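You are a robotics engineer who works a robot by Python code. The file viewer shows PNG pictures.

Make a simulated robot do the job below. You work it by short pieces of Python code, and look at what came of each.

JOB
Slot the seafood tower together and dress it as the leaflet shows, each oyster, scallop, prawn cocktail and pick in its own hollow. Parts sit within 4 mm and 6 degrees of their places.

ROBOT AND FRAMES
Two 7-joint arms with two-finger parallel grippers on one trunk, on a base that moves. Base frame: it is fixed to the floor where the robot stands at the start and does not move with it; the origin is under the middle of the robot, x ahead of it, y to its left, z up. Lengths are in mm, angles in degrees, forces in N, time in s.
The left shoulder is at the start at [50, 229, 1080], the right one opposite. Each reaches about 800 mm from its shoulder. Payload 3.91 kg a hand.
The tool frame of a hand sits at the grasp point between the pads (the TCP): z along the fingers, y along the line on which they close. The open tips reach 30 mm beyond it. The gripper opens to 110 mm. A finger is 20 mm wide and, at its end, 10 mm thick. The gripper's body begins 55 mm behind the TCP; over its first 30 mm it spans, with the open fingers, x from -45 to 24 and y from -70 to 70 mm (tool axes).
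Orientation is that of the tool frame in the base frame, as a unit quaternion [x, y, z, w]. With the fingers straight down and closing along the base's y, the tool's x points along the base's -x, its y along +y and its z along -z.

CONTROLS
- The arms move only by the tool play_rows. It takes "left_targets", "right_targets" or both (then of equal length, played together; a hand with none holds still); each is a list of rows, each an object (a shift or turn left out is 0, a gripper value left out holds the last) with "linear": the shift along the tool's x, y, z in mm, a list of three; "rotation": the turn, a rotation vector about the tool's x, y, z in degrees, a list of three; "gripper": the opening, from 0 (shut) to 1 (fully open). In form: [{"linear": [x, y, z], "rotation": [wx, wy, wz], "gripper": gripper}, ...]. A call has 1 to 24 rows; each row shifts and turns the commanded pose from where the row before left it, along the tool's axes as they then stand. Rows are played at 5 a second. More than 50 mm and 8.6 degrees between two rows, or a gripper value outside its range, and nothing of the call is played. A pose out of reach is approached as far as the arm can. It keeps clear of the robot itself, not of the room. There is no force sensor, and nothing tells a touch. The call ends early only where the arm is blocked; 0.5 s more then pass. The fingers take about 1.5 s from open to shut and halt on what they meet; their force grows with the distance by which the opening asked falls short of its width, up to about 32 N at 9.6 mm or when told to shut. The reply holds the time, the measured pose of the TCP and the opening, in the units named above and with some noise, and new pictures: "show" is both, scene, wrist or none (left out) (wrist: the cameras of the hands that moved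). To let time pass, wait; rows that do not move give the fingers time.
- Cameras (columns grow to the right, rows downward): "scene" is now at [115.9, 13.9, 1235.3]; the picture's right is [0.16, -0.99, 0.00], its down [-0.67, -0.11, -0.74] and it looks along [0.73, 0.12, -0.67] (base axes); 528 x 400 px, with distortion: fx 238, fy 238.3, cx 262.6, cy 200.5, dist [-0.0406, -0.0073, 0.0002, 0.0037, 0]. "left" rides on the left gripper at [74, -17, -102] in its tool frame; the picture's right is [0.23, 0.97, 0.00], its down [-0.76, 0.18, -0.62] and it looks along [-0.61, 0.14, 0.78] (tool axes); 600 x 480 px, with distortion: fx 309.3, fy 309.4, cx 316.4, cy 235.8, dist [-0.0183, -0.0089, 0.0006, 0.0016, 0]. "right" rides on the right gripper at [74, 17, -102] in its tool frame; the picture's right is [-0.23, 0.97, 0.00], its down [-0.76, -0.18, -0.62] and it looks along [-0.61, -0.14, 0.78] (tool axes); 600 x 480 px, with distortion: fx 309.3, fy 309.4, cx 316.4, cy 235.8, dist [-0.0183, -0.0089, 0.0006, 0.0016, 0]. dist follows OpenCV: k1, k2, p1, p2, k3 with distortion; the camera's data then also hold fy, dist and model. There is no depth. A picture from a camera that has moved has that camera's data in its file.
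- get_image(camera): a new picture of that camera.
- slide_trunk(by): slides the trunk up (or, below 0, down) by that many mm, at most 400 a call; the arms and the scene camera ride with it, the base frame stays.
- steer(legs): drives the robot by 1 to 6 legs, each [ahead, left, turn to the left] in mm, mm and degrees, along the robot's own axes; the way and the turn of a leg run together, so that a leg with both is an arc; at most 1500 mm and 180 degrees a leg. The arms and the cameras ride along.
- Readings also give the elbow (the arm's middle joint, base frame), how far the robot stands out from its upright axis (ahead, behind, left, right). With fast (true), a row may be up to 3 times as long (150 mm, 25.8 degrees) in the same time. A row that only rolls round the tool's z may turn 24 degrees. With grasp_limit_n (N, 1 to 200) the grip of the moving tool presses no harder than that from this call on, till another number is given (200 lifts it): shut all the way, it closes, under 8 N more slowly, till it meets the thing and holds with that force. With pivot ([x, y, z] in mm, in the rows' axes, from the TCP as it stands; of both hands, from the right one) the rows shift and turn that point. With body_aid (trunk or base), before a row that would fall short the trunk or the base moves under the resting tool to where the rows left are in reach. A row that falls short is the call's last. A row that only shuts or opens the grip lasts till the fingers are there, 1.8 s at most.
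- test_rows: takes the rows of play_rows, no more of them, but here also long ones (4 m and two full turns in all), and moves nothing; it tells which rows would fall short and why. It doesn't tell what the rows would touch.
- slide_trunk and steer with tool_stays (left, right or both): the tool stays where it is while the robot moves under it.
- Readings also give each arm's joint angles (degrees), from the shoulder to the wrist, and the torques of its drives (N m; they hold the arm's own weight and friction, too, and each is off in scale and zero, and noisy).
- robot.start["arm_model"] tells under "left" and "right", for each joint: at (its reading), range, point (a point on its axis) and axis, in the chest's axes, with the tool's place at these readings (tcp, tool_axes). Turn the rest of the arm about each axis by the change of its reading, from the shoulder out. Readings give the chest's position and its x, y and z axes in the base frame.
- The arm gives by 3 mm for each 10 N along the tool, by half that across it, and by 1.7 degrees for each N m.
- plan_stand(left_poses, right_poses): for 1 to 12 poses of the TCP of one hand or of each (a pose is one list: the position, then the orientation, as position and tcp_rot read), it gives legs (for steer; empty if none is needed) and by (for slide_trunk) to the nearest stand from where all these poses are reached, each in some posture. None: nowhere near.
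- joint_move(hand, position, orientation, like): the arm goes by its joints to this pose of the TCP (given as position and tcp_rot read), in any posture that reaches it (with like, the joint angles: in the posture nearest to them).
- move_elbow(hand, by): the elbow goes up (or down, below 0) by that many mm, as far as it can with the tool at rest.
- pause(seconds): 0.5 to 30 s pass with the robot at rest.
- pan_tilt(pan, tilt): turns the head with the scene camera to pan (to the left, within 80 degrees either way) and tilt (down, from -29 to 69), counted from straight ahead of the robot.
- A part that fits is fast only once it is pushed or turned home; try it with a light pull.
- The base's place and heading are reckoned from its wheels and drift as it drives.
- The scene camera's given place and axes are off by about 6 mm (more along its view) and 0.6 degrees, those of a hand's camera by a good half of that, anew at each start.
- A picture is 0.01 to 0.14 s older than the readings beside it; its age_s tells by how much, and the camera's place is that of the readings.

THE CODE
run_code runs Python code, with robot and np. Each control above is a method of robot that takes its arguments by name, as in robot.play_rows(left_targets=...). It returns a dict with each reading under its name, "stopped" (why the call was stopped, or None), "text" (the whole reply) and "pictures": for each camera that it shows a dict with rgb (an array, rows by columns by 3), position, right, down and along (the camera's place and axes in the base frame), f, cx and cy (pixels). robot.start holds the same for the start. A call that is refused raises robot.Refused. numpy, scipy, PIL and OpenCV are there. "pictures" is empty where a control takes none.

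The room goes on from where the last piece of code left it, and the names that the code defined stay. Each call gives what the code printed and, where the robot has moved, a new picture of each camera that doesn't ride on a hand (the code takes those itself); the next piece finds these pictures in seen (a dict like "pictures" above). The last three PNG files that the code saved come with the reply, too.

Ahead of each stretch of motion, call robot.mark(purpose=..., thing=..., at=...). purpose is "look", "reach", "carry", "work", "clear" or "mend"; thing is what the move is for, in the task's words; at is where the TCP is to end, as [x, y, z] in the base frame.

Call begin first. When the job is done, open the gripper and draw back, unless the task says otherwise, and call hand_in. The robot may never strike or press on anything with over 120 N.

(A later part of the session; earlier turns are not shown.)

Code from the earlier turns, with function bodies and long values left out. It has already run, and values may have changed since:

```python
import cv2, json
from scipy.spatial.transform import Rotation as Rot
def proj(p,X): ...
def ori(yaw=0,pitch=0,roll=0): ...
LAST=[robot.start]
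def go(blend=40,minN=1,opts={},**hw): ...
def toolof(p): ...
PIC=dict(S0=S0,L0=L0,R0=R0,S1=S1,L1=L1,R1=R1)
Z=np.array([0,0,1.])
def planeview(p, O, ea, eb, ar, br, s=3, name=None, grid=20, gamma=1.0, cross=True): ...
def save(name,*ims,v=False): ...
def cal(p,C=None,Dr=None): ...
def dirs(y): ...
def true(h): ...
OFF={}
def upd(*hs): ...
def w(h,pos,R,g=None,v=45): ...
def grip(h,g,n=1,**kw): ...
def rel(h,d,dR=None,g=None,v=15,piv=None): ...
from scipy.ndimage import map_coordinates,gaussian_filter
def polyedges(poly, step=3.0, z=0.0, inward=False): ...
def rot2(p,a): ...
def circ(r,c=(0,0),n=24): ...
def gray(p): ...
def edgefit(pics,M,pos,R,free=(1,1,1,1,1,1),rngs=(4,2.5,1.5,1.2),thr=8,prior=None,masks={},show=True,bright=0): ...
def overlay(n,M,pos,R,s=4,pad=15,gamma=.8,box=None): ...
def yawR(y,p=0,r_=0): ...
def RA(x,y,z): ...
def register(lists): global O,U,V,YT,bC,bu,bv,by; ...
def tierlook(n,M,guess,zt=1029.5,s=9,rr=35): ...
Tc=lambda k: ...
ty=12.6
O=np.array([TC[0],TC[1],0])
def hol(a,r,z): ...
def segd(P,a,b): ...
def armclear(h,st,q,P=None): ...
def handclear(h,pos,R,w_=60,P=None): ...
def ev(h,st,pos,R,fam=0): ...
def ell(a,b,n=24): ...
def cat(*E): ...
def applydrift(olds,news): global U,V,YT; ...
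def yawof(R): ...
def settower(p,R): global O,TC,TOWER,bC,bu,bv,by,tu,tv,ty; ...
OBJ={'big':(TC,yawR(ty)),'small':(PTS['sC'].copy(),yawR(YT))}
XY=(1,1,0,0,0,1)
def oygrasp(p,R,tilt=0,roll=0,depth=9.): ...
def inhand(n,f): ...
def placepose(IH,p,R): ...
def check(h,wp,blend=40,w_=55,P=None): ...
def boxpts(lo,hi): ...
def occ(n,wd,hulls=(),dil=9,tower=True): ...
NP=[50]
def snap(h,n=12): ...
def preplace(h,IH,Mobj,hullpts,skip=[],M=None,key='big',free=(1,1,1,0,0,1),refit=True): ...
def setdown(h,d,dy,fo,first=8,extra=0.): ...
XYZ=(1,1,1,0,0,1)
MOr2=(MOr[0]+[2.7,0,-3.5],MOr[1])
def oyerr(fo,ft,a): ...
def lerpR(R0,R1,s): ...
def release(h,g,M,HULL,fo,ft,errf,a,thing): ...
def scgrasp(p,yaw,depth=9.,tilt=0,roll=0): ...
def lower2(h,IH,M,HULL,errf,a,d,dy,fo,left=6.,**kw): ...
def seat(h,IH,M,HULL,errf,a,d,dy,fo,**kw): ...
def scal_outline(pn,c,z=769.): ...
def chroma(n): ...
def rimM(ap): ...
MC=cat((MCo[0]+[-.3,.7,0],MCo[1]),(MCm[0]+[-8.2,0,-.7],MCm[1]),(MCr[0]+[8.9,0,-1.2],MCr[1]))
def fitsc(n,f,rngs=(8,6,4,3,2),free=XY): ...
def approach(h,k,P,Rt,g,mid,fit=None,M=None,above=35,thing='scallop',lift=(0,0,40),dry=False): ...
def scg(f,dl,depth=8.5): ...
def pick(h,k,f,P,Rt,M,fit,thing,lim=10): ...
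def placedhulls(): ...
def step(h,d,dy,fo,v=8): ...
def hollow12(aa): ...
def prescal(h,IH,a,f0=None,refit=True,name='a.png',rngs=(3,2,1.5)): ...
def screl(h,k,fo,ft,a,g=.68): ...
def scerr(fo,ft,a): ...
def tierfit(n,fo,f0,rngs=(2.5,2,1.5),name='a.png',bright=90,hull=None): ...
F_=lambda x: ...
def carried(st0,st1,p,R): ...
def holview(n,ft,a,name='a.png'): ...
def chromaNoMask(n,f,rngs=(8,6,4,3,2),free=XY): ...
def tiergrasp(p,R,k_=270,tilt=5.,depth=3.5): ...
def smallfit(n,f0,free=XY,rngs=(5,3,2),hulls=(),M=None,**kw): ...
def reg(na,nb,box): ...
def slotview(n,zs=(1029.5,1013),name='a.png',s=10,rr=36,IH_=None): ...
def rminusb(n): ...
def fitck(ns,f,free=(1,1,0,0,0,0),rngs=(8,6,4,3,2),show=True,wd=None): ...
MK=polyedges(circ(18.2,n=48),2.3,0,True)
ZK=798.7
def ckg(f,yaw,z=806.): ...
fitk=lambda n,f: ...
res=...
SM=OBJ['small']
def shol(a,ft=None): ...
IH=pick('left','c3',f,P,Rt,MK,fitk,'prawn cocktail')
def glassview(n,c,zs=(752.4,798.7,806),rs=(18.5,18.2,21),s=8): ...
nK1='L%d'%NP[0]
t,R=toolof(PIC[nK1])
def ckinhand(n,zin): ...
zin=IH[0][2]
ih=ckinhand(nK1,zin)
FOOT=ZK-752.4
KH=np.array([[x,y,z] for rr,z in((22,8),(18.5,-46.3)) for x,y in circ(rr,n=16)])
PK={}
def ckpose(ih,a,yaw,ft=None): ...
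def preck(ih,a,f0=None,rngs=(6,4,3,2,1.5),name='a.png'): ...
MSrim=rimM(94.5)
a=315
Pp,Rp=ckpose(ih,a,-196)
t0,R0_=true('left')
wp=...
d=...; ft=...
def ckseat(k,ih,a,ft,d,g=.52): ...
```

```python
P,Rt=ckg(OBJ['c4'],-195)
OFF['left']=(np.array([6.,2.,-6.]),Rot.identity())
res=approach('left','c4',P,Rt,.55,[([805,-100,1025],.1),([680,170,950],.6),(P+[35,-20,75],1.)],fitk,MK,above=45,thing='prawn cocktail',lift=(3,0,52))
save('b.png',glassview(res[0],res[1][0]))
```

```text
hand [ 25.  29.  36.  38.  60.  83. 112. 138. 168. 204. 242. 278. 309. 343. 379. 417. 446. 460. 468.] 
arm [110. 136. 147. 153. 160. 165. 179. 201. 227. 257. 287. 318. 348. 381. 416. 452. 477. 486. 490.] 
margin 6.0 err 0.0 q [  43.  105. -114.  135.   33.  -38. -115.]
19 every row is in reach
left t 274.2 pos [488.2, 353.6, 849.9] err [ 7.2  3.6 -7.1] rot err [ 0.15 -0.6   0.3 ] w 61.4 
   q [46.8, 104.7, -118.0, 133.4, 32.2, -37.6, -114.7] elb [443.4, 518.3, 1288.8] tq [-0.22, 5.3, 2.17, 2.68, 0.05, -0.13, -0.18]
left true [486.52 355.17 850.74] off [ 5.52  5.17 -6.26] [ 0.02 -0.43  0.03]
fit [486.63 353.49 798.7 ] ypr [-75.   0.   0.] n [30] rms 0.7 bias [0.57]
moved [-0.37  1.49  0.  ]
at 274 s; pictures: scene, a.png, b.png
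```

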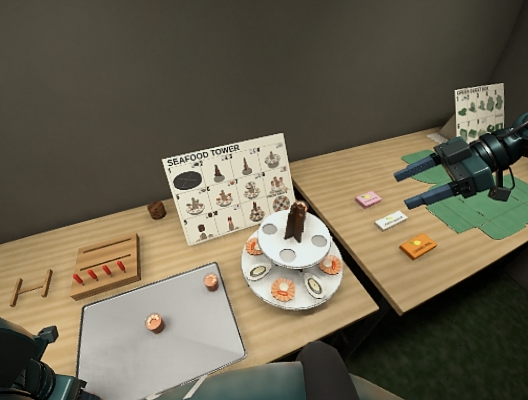

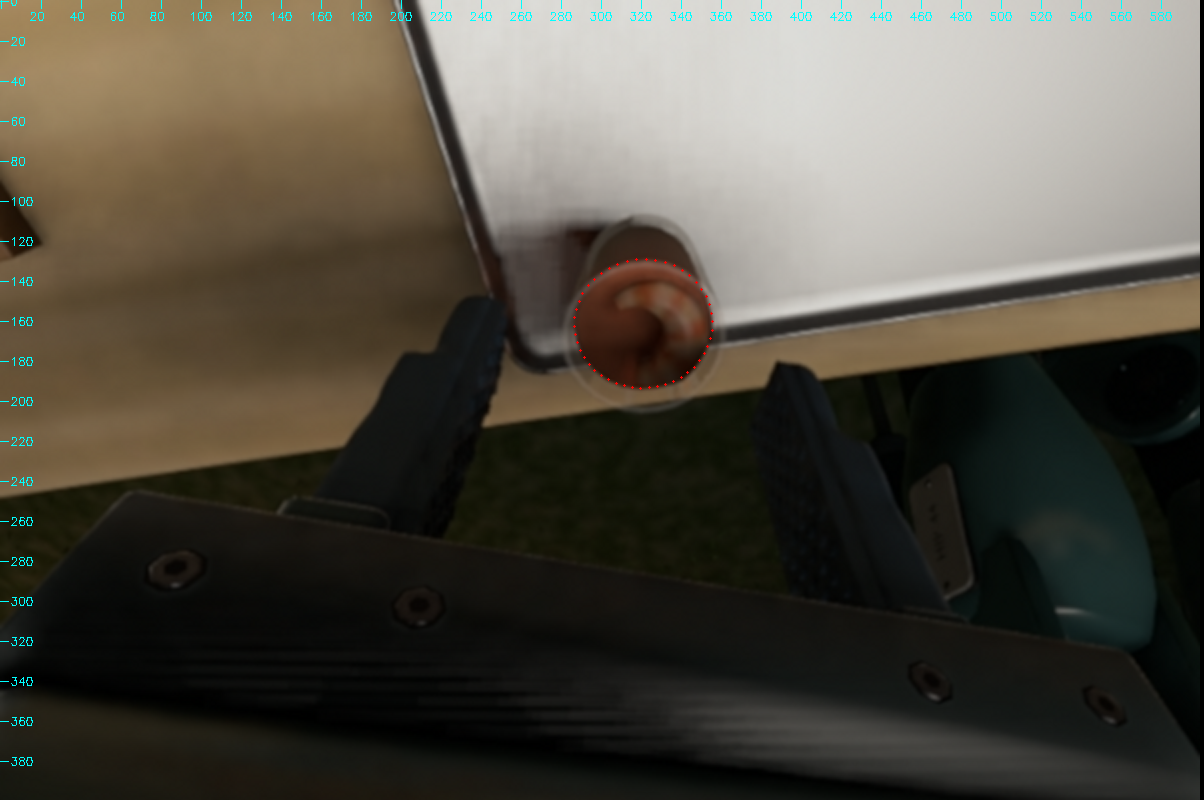

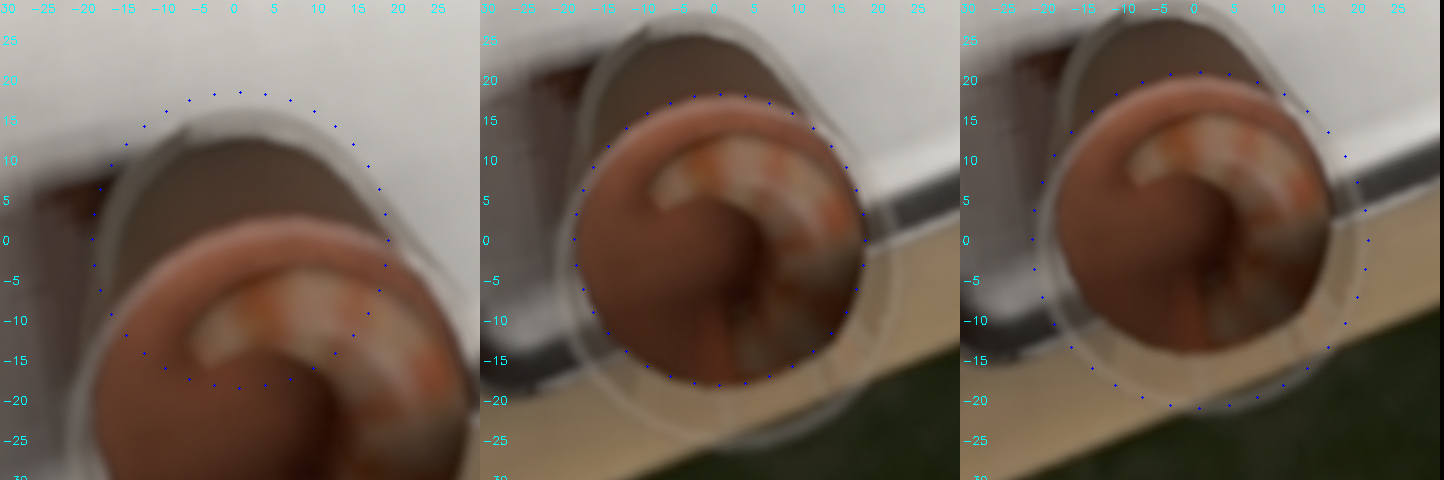

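```python
def ckpick(k,f,yaw):
    P,Rt=ckg(f,yaw);OBJ[k]=f;robot.mark(purpose='reach',thing='prawn cocktail',at=P.tolist())
    go(left=[w('left',P,Rt,None,v=14)]);upd('left');print('aim',P);grip('left',0,grasp_limit_n=10)
    n=snap('left');t,R=toolof(PIC[n]);zin=.5*(t[2]+LAST[0]['left_position'][2]+1)-ZK;save('b.png',glassview(n,t));return ckinhand(n,zin)
OFF['left']=(np.array([6.,4.,-6.2]),OFF['left'][1])
ih=ckpick('c4',res[1],-195)
a=45;Pp,Rp=ckpose(ih,a,-106);print(Pp)
t0,R0_=true('left');OFF['left']=(np.array([6,2.,-6.]),Rot.from_rotvec([0,-.3,0],degrees=True))
wp=[rel('left',[6,0,55],v=30),w('left',[620,280,910],lerpR(R0_,Rp,.3),None,40),w('left',[745,10,1015],lerpR(R0_,Rp,.85),None,38),w('left',Pp+[0,25,42],Rp,None,25),w('left',Pp+Z*22,Rp,v=15)]
if 39<LAST[0]['left_gripper_width']<44 and abs(ih[0])<4 and check('left',wp,w_=42,blend=50):
    robot.mark(purpose='carry',thing='prawn cocktail',at=Pp.tolist())
    go(blend=50,left=wp);upd('left');n,ft,d=preck(ih,a)
```

```text
left t 275.7 pos [486.5, 350.9, 804.0] err [ 5.87  1.41 -8.2 ] rot err [-0.3  -0.27  0.08] w 61.4 
   q [46.2, 94.8, -122.3, 125.6, 25.1, -34.5, -104.6] elb [479.0, 508.4, 1250.4] tq [1.01, 5.5, 1.44, 2.18, -0.06, -0.12, -0.07]
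left true [487.11 351.81 806.34] off [ 6.48  2.32 -5.86] [-0.27 -0.24  0.06]
aim [486.63 353.49 806.  ]
left t 277.4 pos [486.6, 350.9, 803.9] err [ 5.97  1.41 -8.3 ] rot err [-0.3  -0.27  0.08] w 41.4 
   q [46.2, 94.8, -122.3, 125.6, 25.1, -34.5, -104.6] elb [482.1, 505.6, 1247.8] tq [0.41, 6.07, 1.45, 2.31, -0.02, 0.01, -0.14]
sauce edge [18.65 18.45 18.85] x -0.55
[ 744.37 -117.55  972.47]
hand [464. 463. 442. 415. 391. 368. 338. 307. 278. 252. 222. 195. 173. 149. 127. 110.  93.  77.  55.  42.  34.  30.] 
arm [480. 487. 475. 451. 426. 399. 371. 344. 318. 292. 269. 247. 226. 209. 192. 179. 166. 154. 143. 132. 123. 118.] 
margin 8.0 err 0.0 q [ 78.  19. -82.  75.  78. -91. -26.]
22 every row is in reach
left t 282.2 pos [745.6, -116.8, 994.5] err [ 7.23  2.75 -5.97] rot err [-0.   -0.3  -0.26] w 41.3 
   q [78.4, 18.9, -84.4, 74.1, 79.0, -88.7, -27.3] elb [668.1, 174.2, 1192.7] tq [17.01, -1.07, 6.36, 0.8, -0.1, 0.02, -0.17]
left true [ 746.25 -117.19  996.24] off [ 7.87  2.36 -4.23] [-0.18 -0.29 -0.26]
sauce edge [19.05 18.35 18.95] x -0.68
fit [ 708.58 -175.48  922.85] ypr [12.17  0.    0.  ] n [105] rms 0.54 bias [0.4]
to go [ -1.57  -1.87 -23.73] tilt [-0. -0. -1.]
at 282 s; pictures: scene, b.png, a.png
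```

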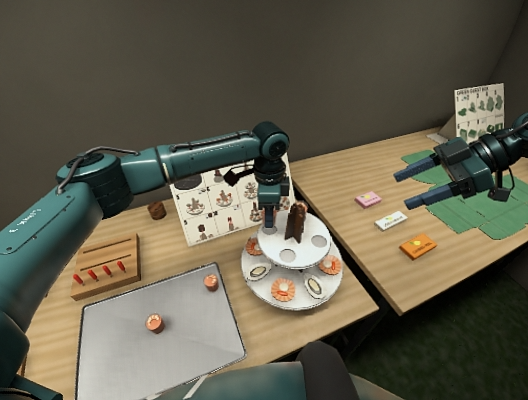

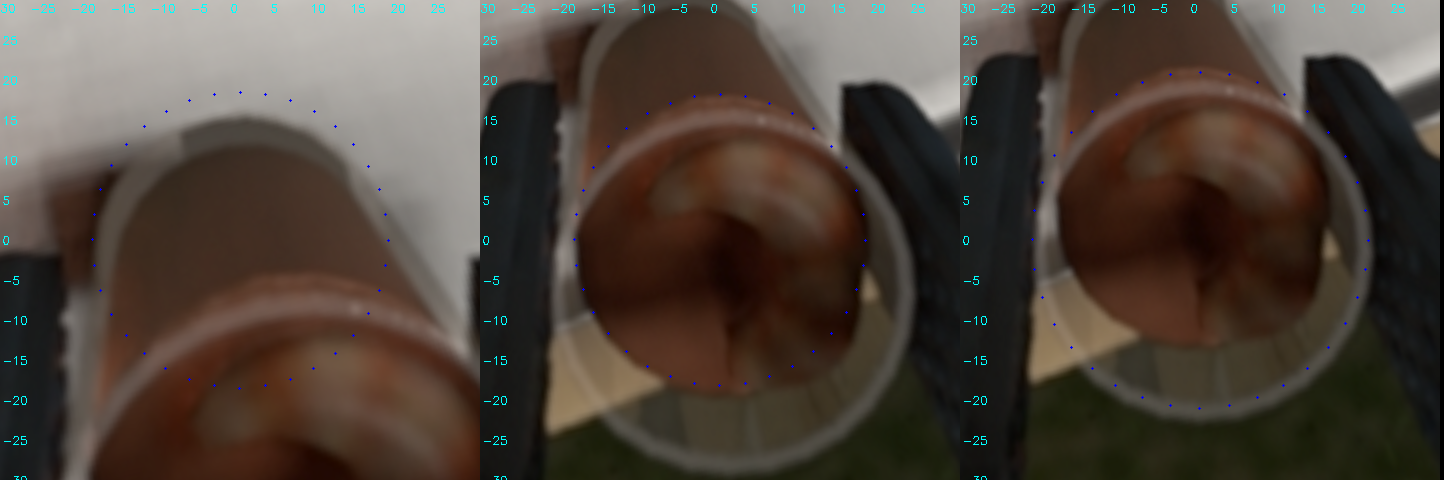

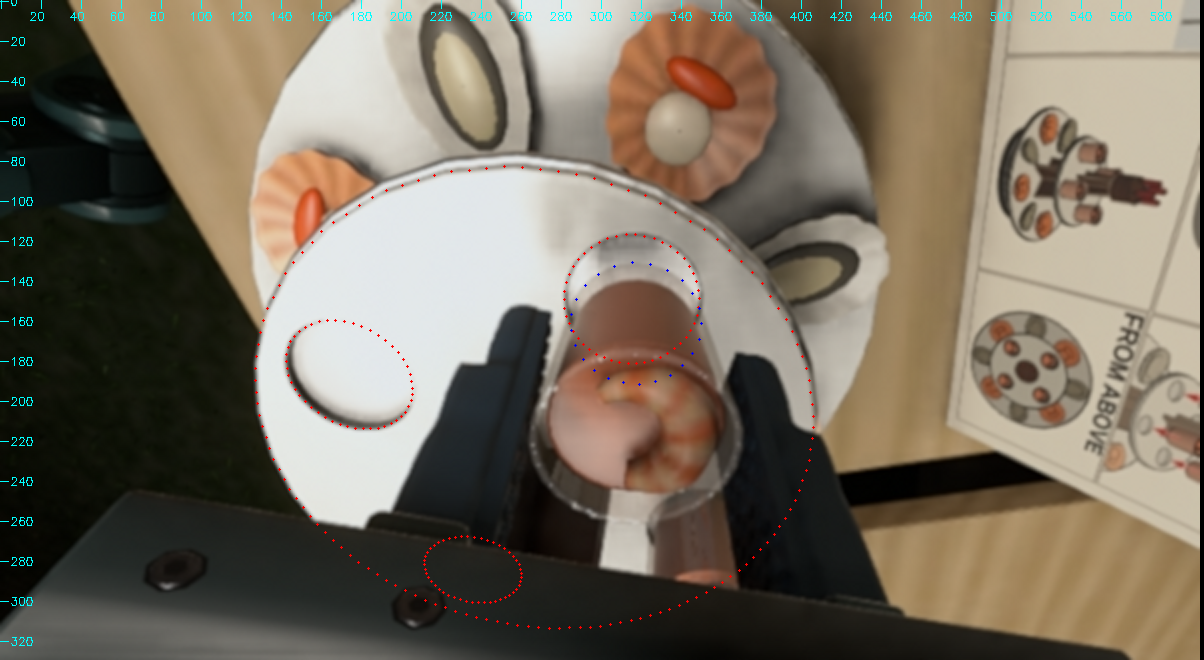

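```python
nV45=n
ih=np.array([-1.2,0,ih[2]]);d=d+[.18,.6,0]
o=ckseat('c4',ih,a,ft,d)
def lowcheck(pn,aa):
    p=cal(pn);hull=np.c_[circ(96)+SM[0][:2],np.full(24,922.)];hull=np.vstack([hull,hull-Z*11]);m=occ(pn,45,[hull],dil=3,tower=False)
    if aa%90: f=edgefit([chroma(pn)],MC,hol(aa,108.8,831.8),yawR(ty+aa),free=XY,rngs=(6,4,3,2),thr=5,masks={0:m},show=False);c0=hol(aa,108.8,831.8)
    else: f=edgefit([pn],MOr2,hol(aa,106.55,833.1),yawR(ty+aa),free=XY,rngs=(6,4,3,2),thr=4,masks={0:m},show=False);c0=hol(aa,106.55,833.1)
    print(pn,aa,(f[0]-c0).round(1),round((yawof(f[1])-ty-aa+180)%360-180,1));return f
ks=[k for k in PIC if k[0]=='L' and int(k[1:])>128];print(ks)
for pn in ks:
    t,R=toolof(PIC[pn])
    if t[2]>960:
        for aa in((315,0) if t[1]<-170 else (45,90)): lowcheck(pn,aa)
```

```text
left t 283.1 pos [744.2, -118.3, 978.8] err [ 7.21  2.53 -4.94] rot err [-0.02 -0.46 -0.26] w 41.3 
   q [76.8, 18.4, -85.0, 73.4, 77.8, -87.1, -27.4] elb [666.1, 172.1, 1185.3] tq [16.6, -0.51, 6.51, 1.11, -0.07, 0.0, -0.16]
sauce edge [18.85 18.65 18.85] x -0.68
fit [ 707.73 -172.6   922.68] ypr [12.09  0.    0.  ] n [105] rms 0.66 bias [0.85]
to go [ 0.91  0.83 -6.62] tilt [ 0. -0. -1.]
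left t 284.0 pos [745.0, -117.4, 972.1] err [ 7.1   2.6  -4.52] rot err [-0.02 -0.46 -0.26] w 41.3 
   q [76.3, 18.3, -85.2, 72.9, 77.4, -86.5, -27.8] elb [666.8, 168.6, 1182.8] tq [16.3, -1.11, 6.33, 1.13, -0.04, 0.03, -0.23]
left true [ 745.33 -116.6   972.32] off [ 7.43  3.39 -4.29] [-0.24 -0.21 -0.17]
sauce edge [18.85 18.65 18.85] x -0.68
fit [ 709.2  -172.9   923.78] ypr [12.32  0.    0.  ] n [70] rms 0.48 bias [0.34]
to go [0.08 0.89 1.12] tilt [-0. -0. -1.]
left t 284.5 pos [745.1, -117.4, 972.0] err [ 7.2   2.6  -4.62] rot err [ 0.07 -0.39  0.31] w 57.2 
   q [76.2, 18.3, -85.2, 72.9, 77.3, -86.5, -27.3] elb [666.8, 168.6, 1182.8] tq [16.32, -1.34, 5.94, 1.14, -0.03, -0.07, -0.12]
['L129', 'L130', 'L131', 'L132', 'L133', 'L134', 'L135', 'L136', 'L137', 'L138', 'L139']
L130 315 [-1.   1.5  0. ] 1.8
L130 0 [0.3 0.9 0. ] -1.0
L131 315 [0.5 1.3 0. ] 2.3
L131 0 [1.7 1.  0. ] -1.0
L132 315 [0.4 1.8 0. ] -0.4
L132 0 [1.4 0.3 0. ] -1.1
L133 315 [-0.1  2.7  0. ] 0.4
L133 0 [0.9 1.7 0. ] -1.1
L136 45 [ 2.9 -2.5  0. ] -4.3
L136 90 [ 2.1 -1.9  0. ] -0.1
L137 45 [1.4 0.5 0. ] -3.9
L137 90 [0.8 0.8 0. ] -0.2
L138 45 [ 2. -1.  0.] 1.8
L138 90 [ 1.4 -0.4  0. ] -0.1
L139 45 [ 2.2 -1.3  0. ] -5.4
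L139 90 [ 1.4 -0.8  0. ] -0.1
at 285 s; pictures: scene, a.png, b.png
```

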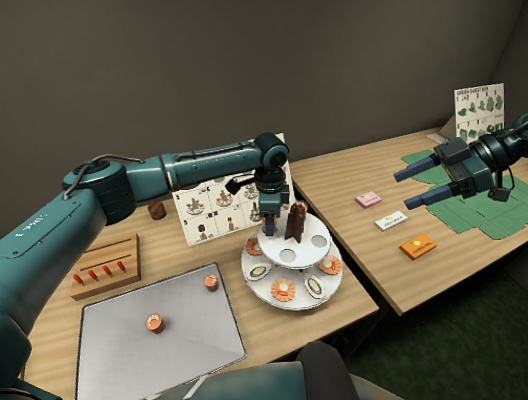

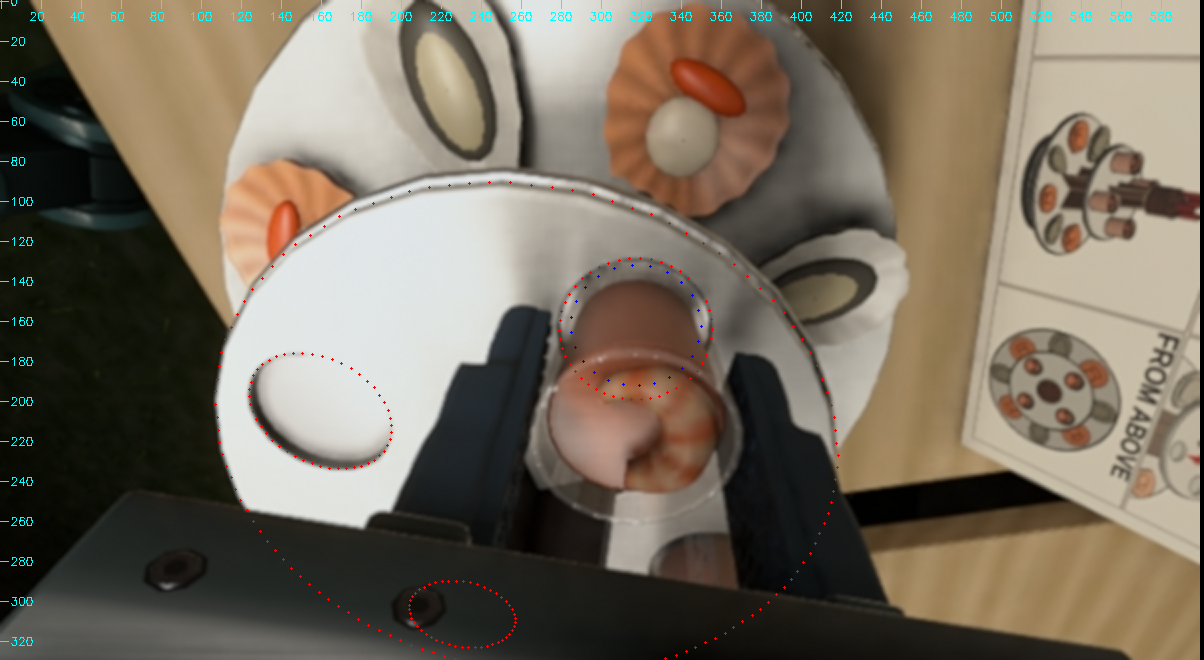

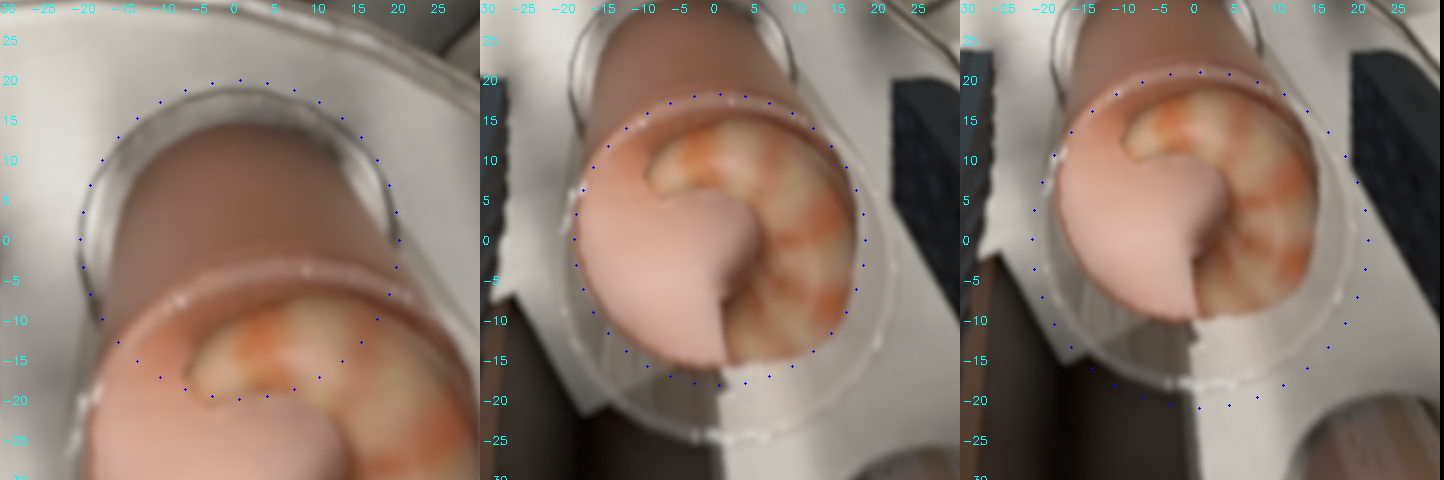

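```python
def roeang(pn,aa):
    R_=yawR(ty+aa);im=planeview(cal(pn),hol(aa,108.8,830.6),R_.apply([1,0,0]),R_.apply([0,1,0]),(-36,36),(-36,36),s=6,grid=0);a_=im.astype(float)
    m=(a_[...,1]/(a_[...,0]+1)<.47)&(a_[...,0]>60);nl,lab,stt,cen_=cv2.connectedComponentsWithStats(m.astype(np.uint8));i=lab[216,216+9*6]
    yy,xx=np.nonzero(lab==i);C_=np.cov(xx,-yy);w_,v_=np.linalg.eigh(C_);ang=(np.degrees(np.arctan2(v_[1,1],v_[0,1])))%180-90
    print(pn,aa,'roe centre',round(xx.mean()/6-36,1),round(36-yy.mean()/6,1),'angle',round(ang,1),len(xx));return im
ims=[roeang(pn,aa) for pn,aa in(('L132',315),('L133',315),('L138',45),('L139',45))];save('c.png',*ims)
P,Rt=ckg(OBJ['c1'],-55)
OFF['left']=(np.array([6.,3.,-6.]),Rot.identity())
res=approach('left','c1',P,Rt,.55,[([735,-10,1020],.35),(P+[3,-8,110],.9)],fitk,MK,above=45,thing='prawn cocktail',lift=(0,3,52))
save('b.png',glassview(res[0],res[1][0]))
```

```text
L132 315 roe centre -0.5 0.0 angle 22.4 179045
L133 315 roe centre 7.8 2.3 angle 0.7 7657
L138 45 roe centre 9.4 -1.8 angle -0.2 8354
L139 45 roe centre 9.2 -2.2 angle -0.2 8272
hand [ 29.  38.  71. 103. 117. 122. 135. 147. 142. 139. 139.] 
arm [111. 140. 158. 176. 181. 177. 176. 174. 169. 166. 165.] 
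margin 23.0 err 0.0 q [ 60.  48. -89.  99.  66. -73.  24.]
11 every row is in reach
left t 287.1 pos [708.0, 61.3, 847.9] err [ 6.   0.6 -9.1] rot err [-0.06 -0.61  0.13] w 60.9 
   q [59.4, 47.4, -89.0, 97.9, 65.2, -71.8, 23.5] elb [630.9, 334.2, 1139.0] tq [11.66, 1.61, 5.75, 2.23, -0.05, 0.01, -0.11]
left true [708.68  63.69 849.45] off [ 6.68  2.99 -7.55] [-0.14 -0.73  0.09]
fit [710.46  63.53 798.7 ] ypr [-55.   0.   0.] n [48] rms 0.55 bias [-0.16]
moved [ 2.46 -0.17  0.  ]
at 287 s; pictures: scene, c.png, a.png, b.png
```

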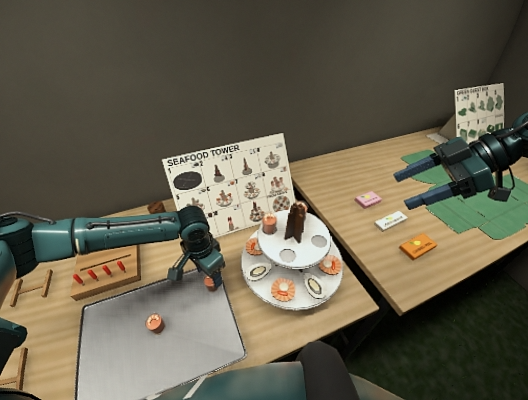

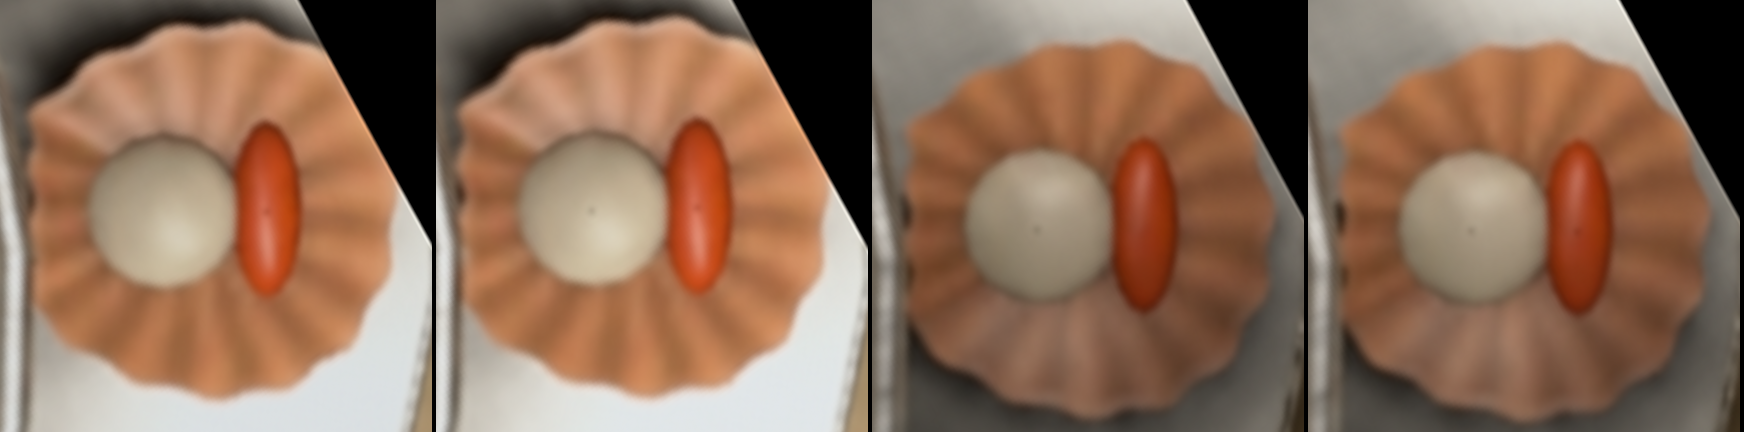

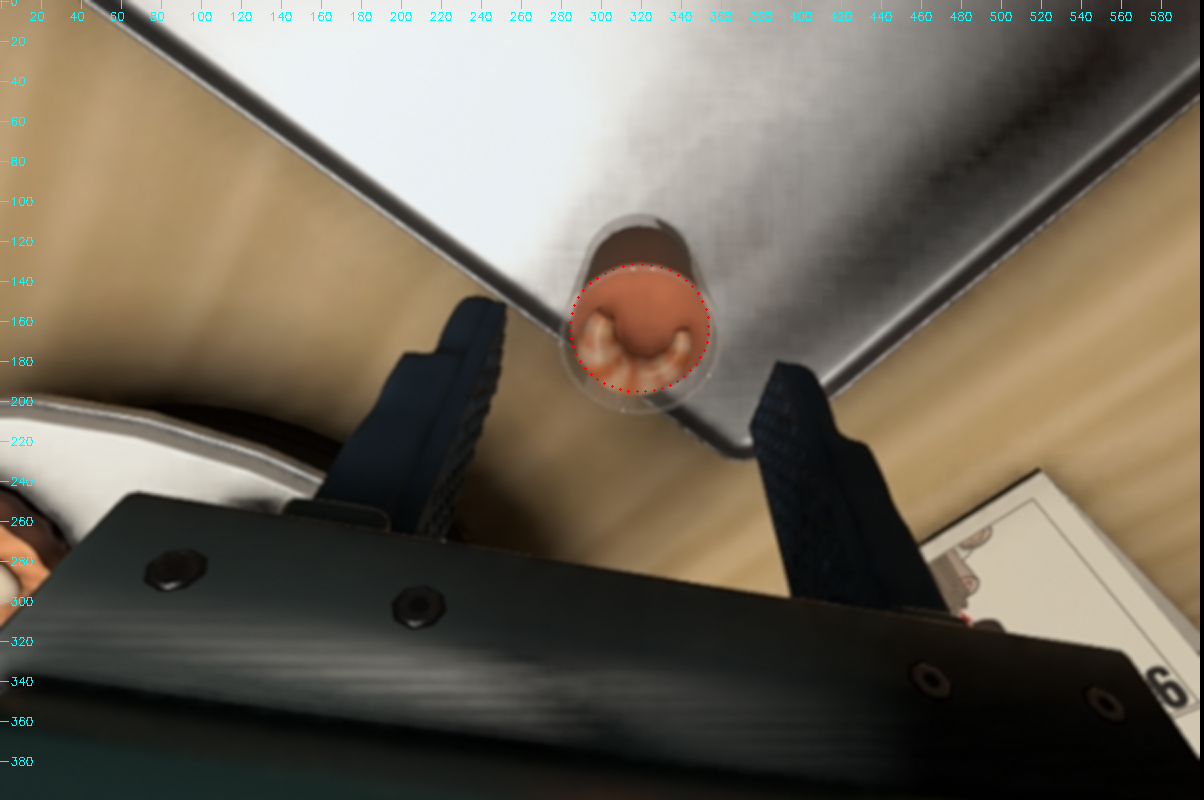

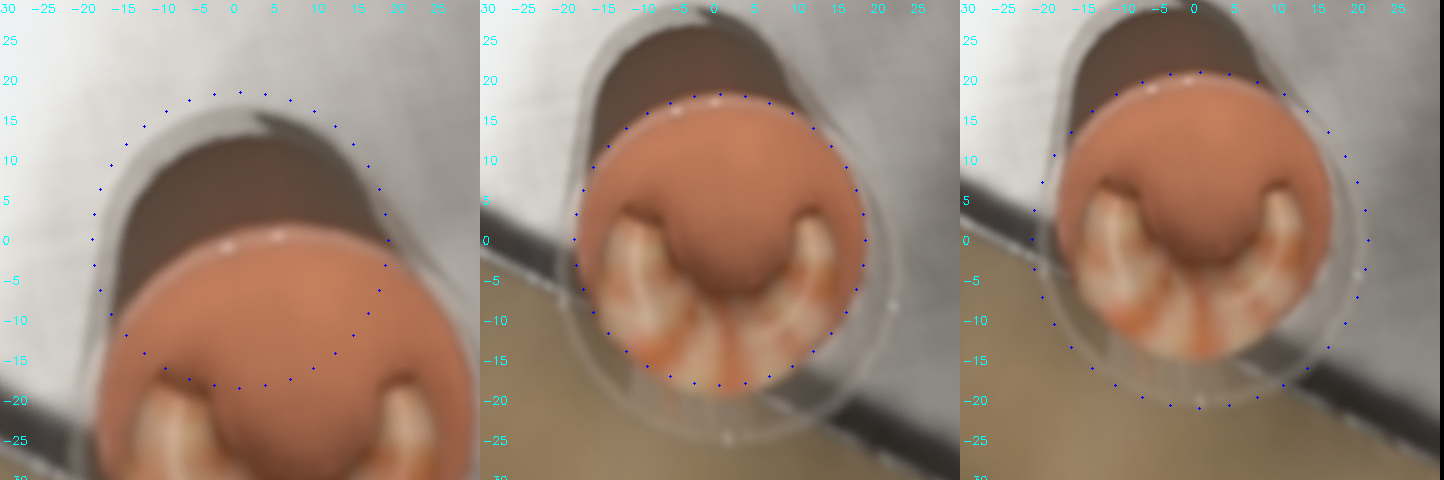

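```python
OFF['left']=(np.array([6.5,2.5,-7.]),OFF['left'][1])
ih=ckpick('c1',res[1],-55);ih[0]=0
a=225;Pp,Rp=ckpose(ih,a,14);print(Pp)
t0,R0_=true('left');OFF['left']=(np.array([6,2.,-6.]),Rot.from_rotvec([0,-.3,0],degrees=True))
wp=[rel('left',[-5,0,110],v=35),w('left',[650,-20,1015],lerpR(R0_,Rp,.55),None,38),w('left',[620,-170,1020],lerpR(R0_,Rp,.9),None,35),w('left',Pp+[-20,5,40],Rp,None,25),w('left',Pp+Z*22,Rp,v=15)]
if 39<LAST[0]['left_gripper_width']<44 and check('left',wp,w_=42,blend=50):
    robot.mark(purpose='carry',thing='prawn cocktail',at=Pp.tolist())
    go(blend=50,left=wp);upd('left');n,ft,d=preck(ih,a)
```

```text
left t 288.5 pos [711.1, 62.2, 803.9] err [ 7.14  1.17 -9.1 ] rot err [ 0.02 -0.16 -0.09] w 60.9 
   q [55.6, 43.8, -89.7, 89.8, 64.3, -67.4, 20.2] elb [629.0, 323.3, 1121.1] tq [11.6, 1.36, 5.37, 1.9, -0.09, -0.02, -0.13]
left true [711.32  63.42 805.43] off [ 7.36  2.39 -7.57] [-0.09 -0.29  0.06]
aim [710.46  63.53 806.  ]
left t 290.5 pos [711.0, 62.1, 803.8] err [ 7.04  1.07 -9.2 ] rot err [ 0.02 -0.16 -0.09] w 41.1 
   q [55.6, 43.8, -89.7, 89.8, 64.3, -67.4, 20.2] elb [629.0, 323.3, 1121.1] tq [11.88, 1.72, 5.55, 2.04, 0.04, -0.05, -0.13]
sauce edge [19.75 20.25 20.05] x -1.92
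[ 672.98 -229.92  971.96]
hand [138. 141. 147. 149. 138. 123. 112. 103.  92.  76.  62.  56.  57.  52.  42.  32.  26.  23.] 
arm [161. 166. 174. 179. 179. 177. 176. 175. 169. 158. 150. 147. 144. 141. 136. 127. 119. 115.] 
margin 18.0 err 0.0 q [ 78.  -3. -83.  60.  76. -91. 100.]
18 every row is in reach
left t 294.6 pos [674.3, -228.5, 992.5] err [ 7.32  3.42 -7.46] rot err [-0.24 -0.21  0.01] w 41.1 
   q [75.1, -1.8, -79.7, 60.6, 71.9, -91.5, 98.8] elb [629.3, 71.0, 1180.3] tq [16.74, -2.62, 5.61, 1.63, -0.06, 0.09, -0.19]
left true [ 675.15 -227.76  994.35] off [ 8.17  4.15 -5.61] [-0.28 -0.4  -0.07]
sauce edge [20.55 20.65 12.65] x 0.15
fit [ 709.81 -175.21  924.12] ypr [10.96  0.    0.  ] n [108] rms 0.79 bias [0.]
to go [ -2.54  -2.13 -21.06] tilt [ 0. -0. -1.]
at 295 s; pictures: scene, b.png, a.png
```

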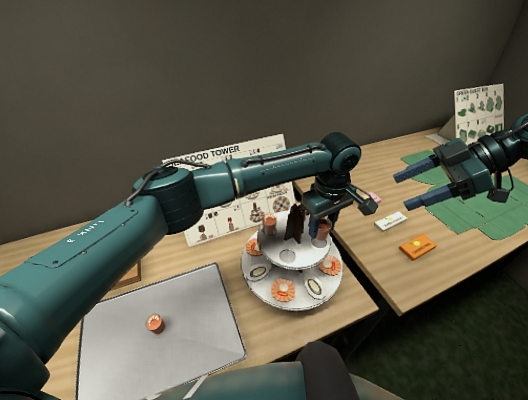

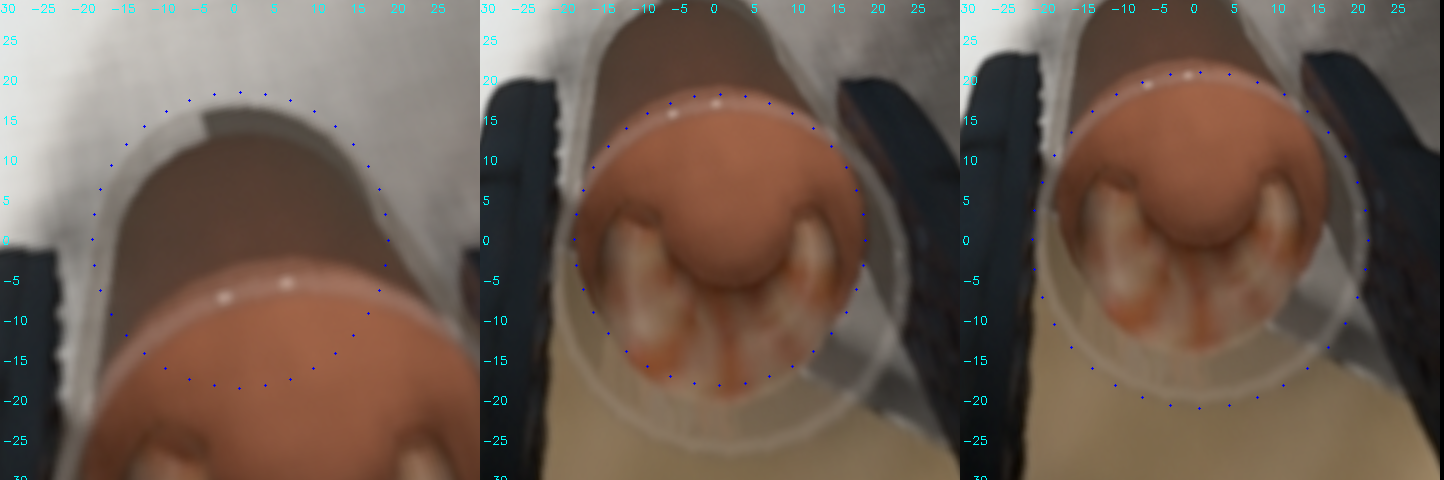

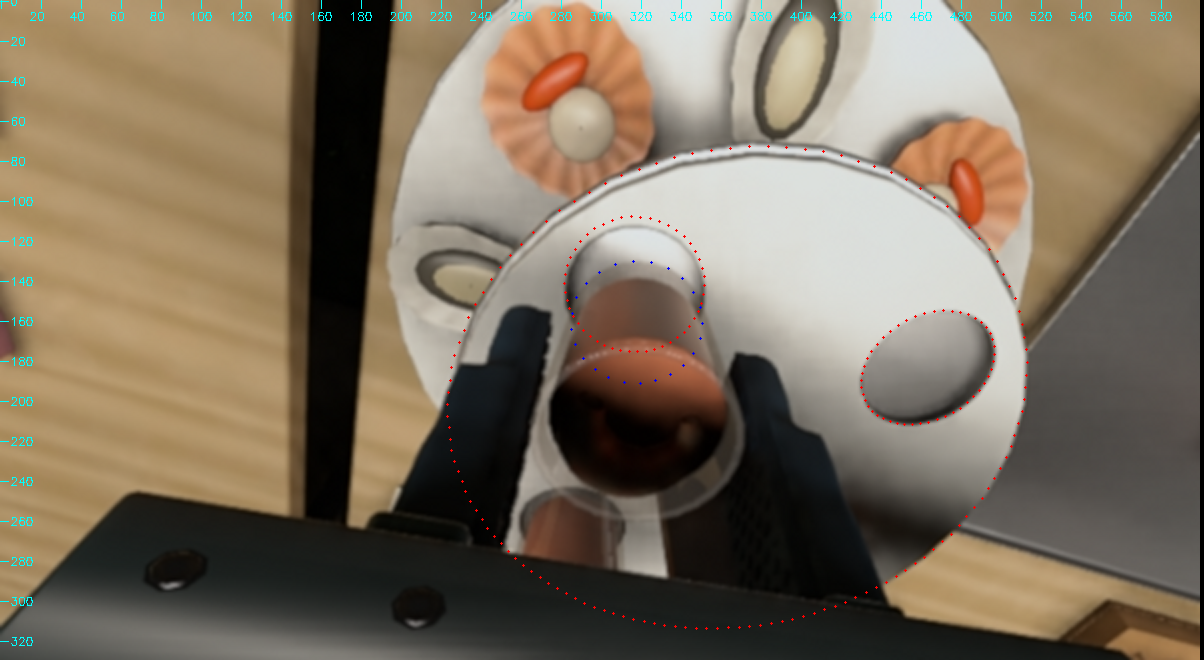

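```python
MSrim=(MSrim[0][:0],MSrim[1][:0])
n,ft,d=preck(ih,a,(SM[0]+[3,0,0],SM[1]),name='c.png')
if np.linalg.norm(d[:2])<4: o=ckseat('c1',ih,a,ft,d)
```

```text
sauce edge [20.55 21.05 12.65] x 0.02
fit [ 710.83 -173.3   922.91] ypr [12.09  0.    0.  ] n [73] rms 0.31 bias [0.3]
to go [ -0.42  -0.94 -22.28] tilt [ 0. -0. -1.]
left t 295.4 pos [671.8, -228.9, 978.7] err [ 5.25  3.96 -5.99] rot err [-0.24 -0.21  0.01] w 41.1 
   q [73.8, -2.3, -80.3, 59.6, 70.9, -90.2, 98.5] elb [624.9, 67.2, 1175.1] tq [16.36, -2.81, 5.56, 1.51, -0.03, 0.08, -0.12]
sauce edge [19.65 20.65 12.05] x 0.65
fit [ 709.93 -172.2   924.1 ] ypr [11.96  0.    0.  ] n [69] rms 0.45 bias [0.13]
to go [ 0.38  0.48 -7.05] tilt [ 0. -0. -1.]
left t 296.3 pos [671.8, -229.7, 972.3] err [ 4.87  2.68 -4.84] rot err [-0.24 -0.21  0.01] w 41.1 
   q [73.2, -2.5, -80.5, 59.1, 70.4, -89.5, 98.2] elb [621.4, 69.1, 1170.0] tq [16.26, -2.66, 5.38, 1.58, -0.06, 0.06, -0.18]
left true [ 672.74 -228.48  973.34] off [ 5.81  3.9  -3.8 ] [-0.23 -0.54  0.02]
sauce edge [11.95 20.55 13.25] x 2.85
fit [ 709.28 -172.51  924.09] ypr [11.98  0.    0.  ] n [50] rms 0.29 bias [-0.01]
to go [ 0.19  0.6  -0.09] tilt [ 0. -0. -1.]
left t 296.8 pos [671.8, -229.8, 972.2] err [ 4.87  2.58 -4.94] rot err [-0.24 -0.21  0.01] w 57.2 
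   q [73.2, -2.5, -80.5, 59.0, 70.4, -89.5, 98.2] elb [621.4, 69.1, 1170.0] tq [16.41, -2.18, 5.25, 1.91, 0.0, -0.04, -0.15]
at 297 s; pictures: scene, c.png, a.png, b.png
```

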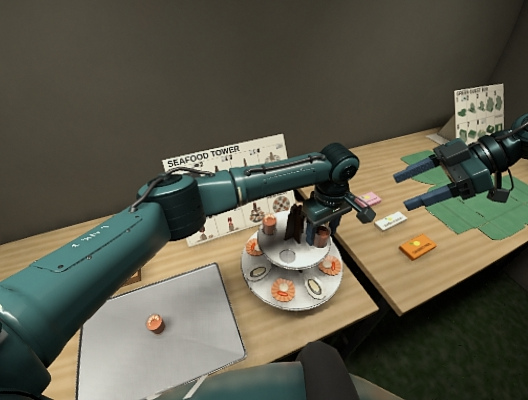

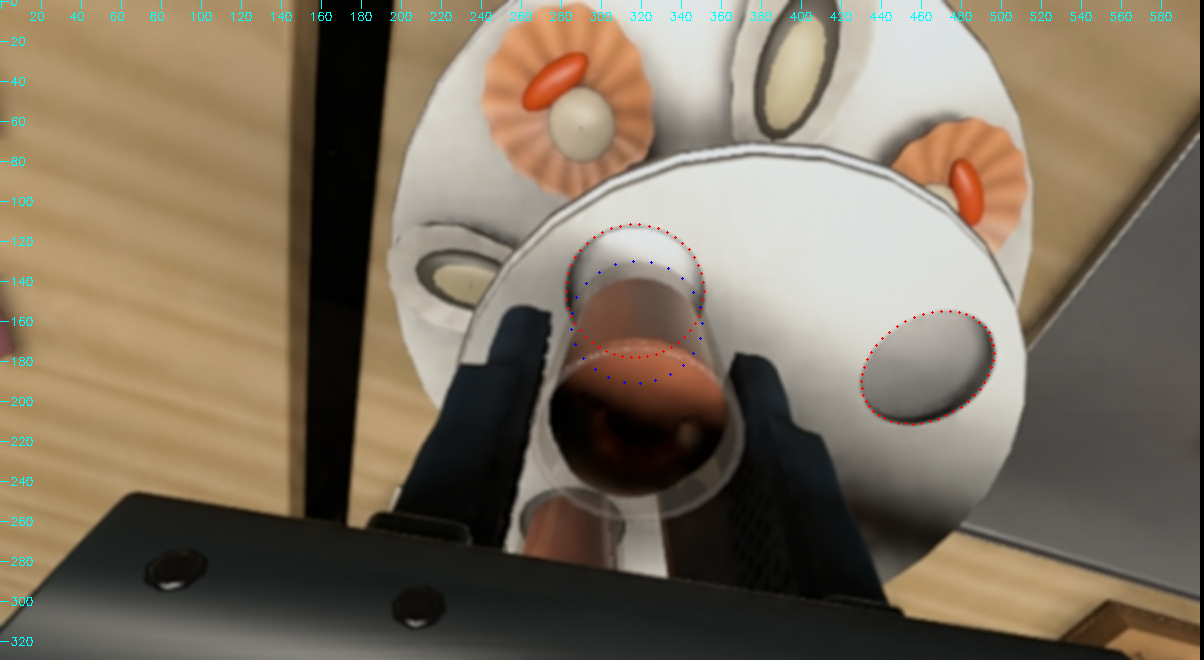

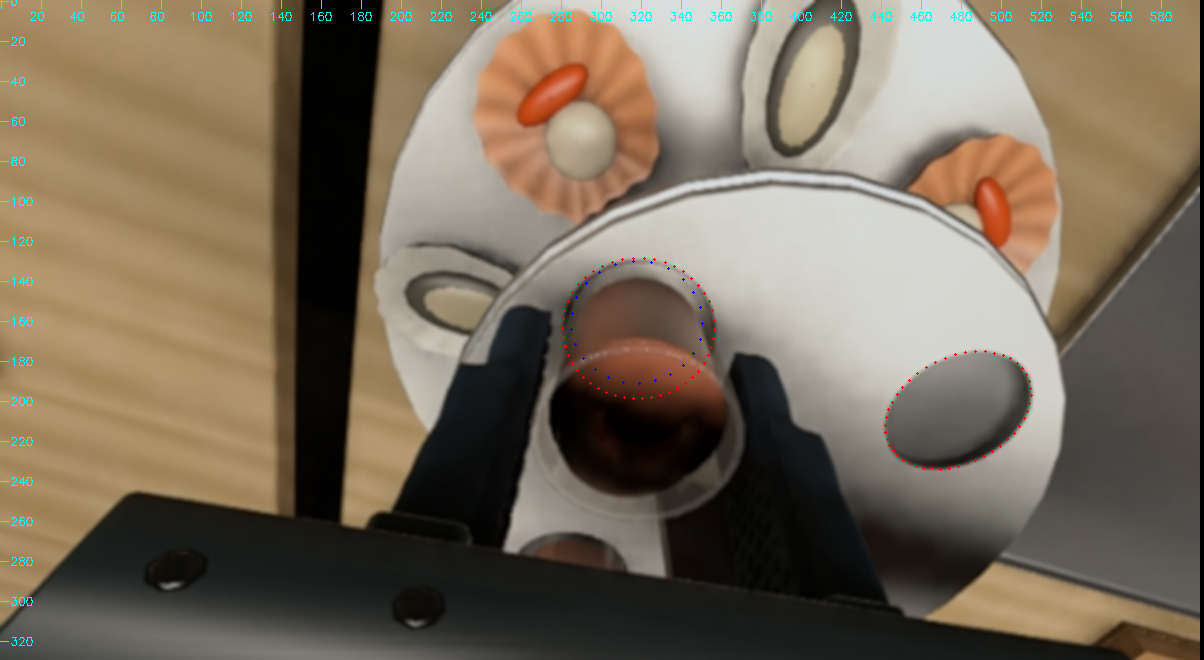

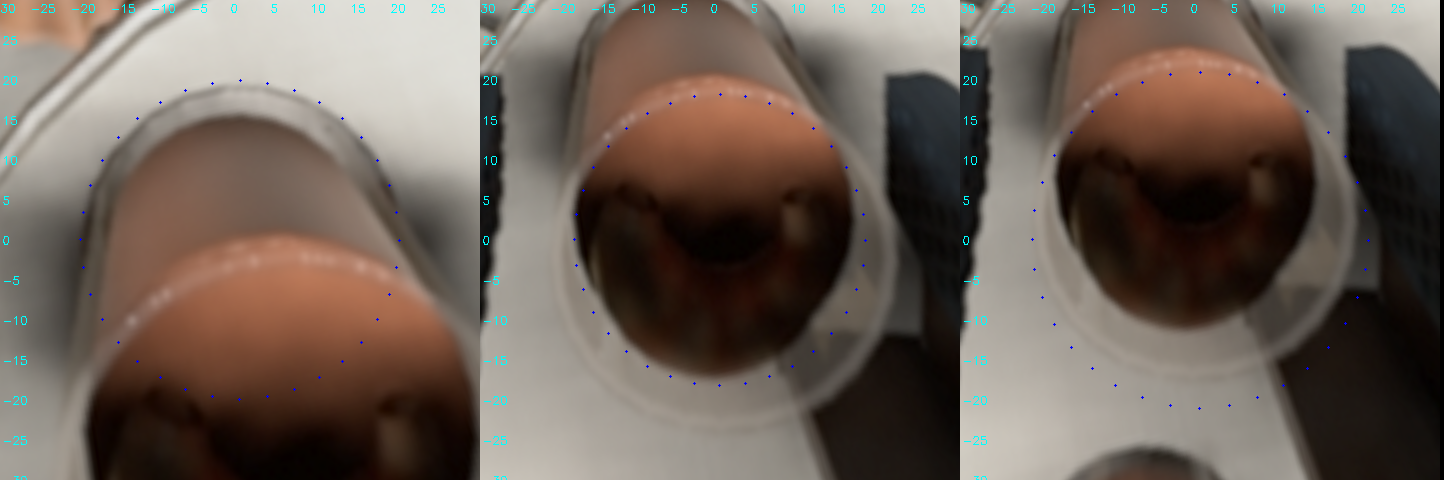

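```python
P,Rt=ckg(OBJ['c2'],-19)
OFF['left']=(np.array([6.,3.,-6.5]),Rot.identity())
res=approach('left','c2',P,Rt,.55,[([615,-170,1025],.1),([615,20,980],.6),(P+[0,-20,85],1.)],fitk,MK,above=45,thing='prawn cocktail',lift=(-3,0,52))
save('b.png',glassview(res[0],res[1][0]))
```

```text
hand [ 21.  27.  51.  61.  64.  84. 104. 131. 159. 190. 223. 252. 278. 287. 291.] 
arm [108. 133. 147. 151. 150. 153. 166. 185. 207. 230. 258. 290. 314. 322. 326.] 
margin 15.0 err 0.0 q [ 52.  77. -94. 122.  59. -62.  59.]
15 every row is in reach
left t 300.4 pos [629.7, 214.8, 850.8] err [ 6.4  1.8 -6.7] rot err [-0.43 -0.51 -0.23] w 59.9 
   q [48.6, 76.7, -90.3, 120.4, 58.0, -60.8, 57.1] elb [548.6, 461.9, 1196.0] tq [6.88, 5.0, 4.67, 2.69, 0.0, -0.12, -0.09]
left true [630.7  216.4  851.88] off [ 7.4   3.4  -5.62] [-0.36 -0.7  -0.16]
fit [631.08 216.29 798.7 ] ypr [26.  0.  0.] n [46] rms 0.72 bias [0.08]
moved [1.78 0.29 0.  ]
at 300 s; pictures: scene, a.png, b.png
```

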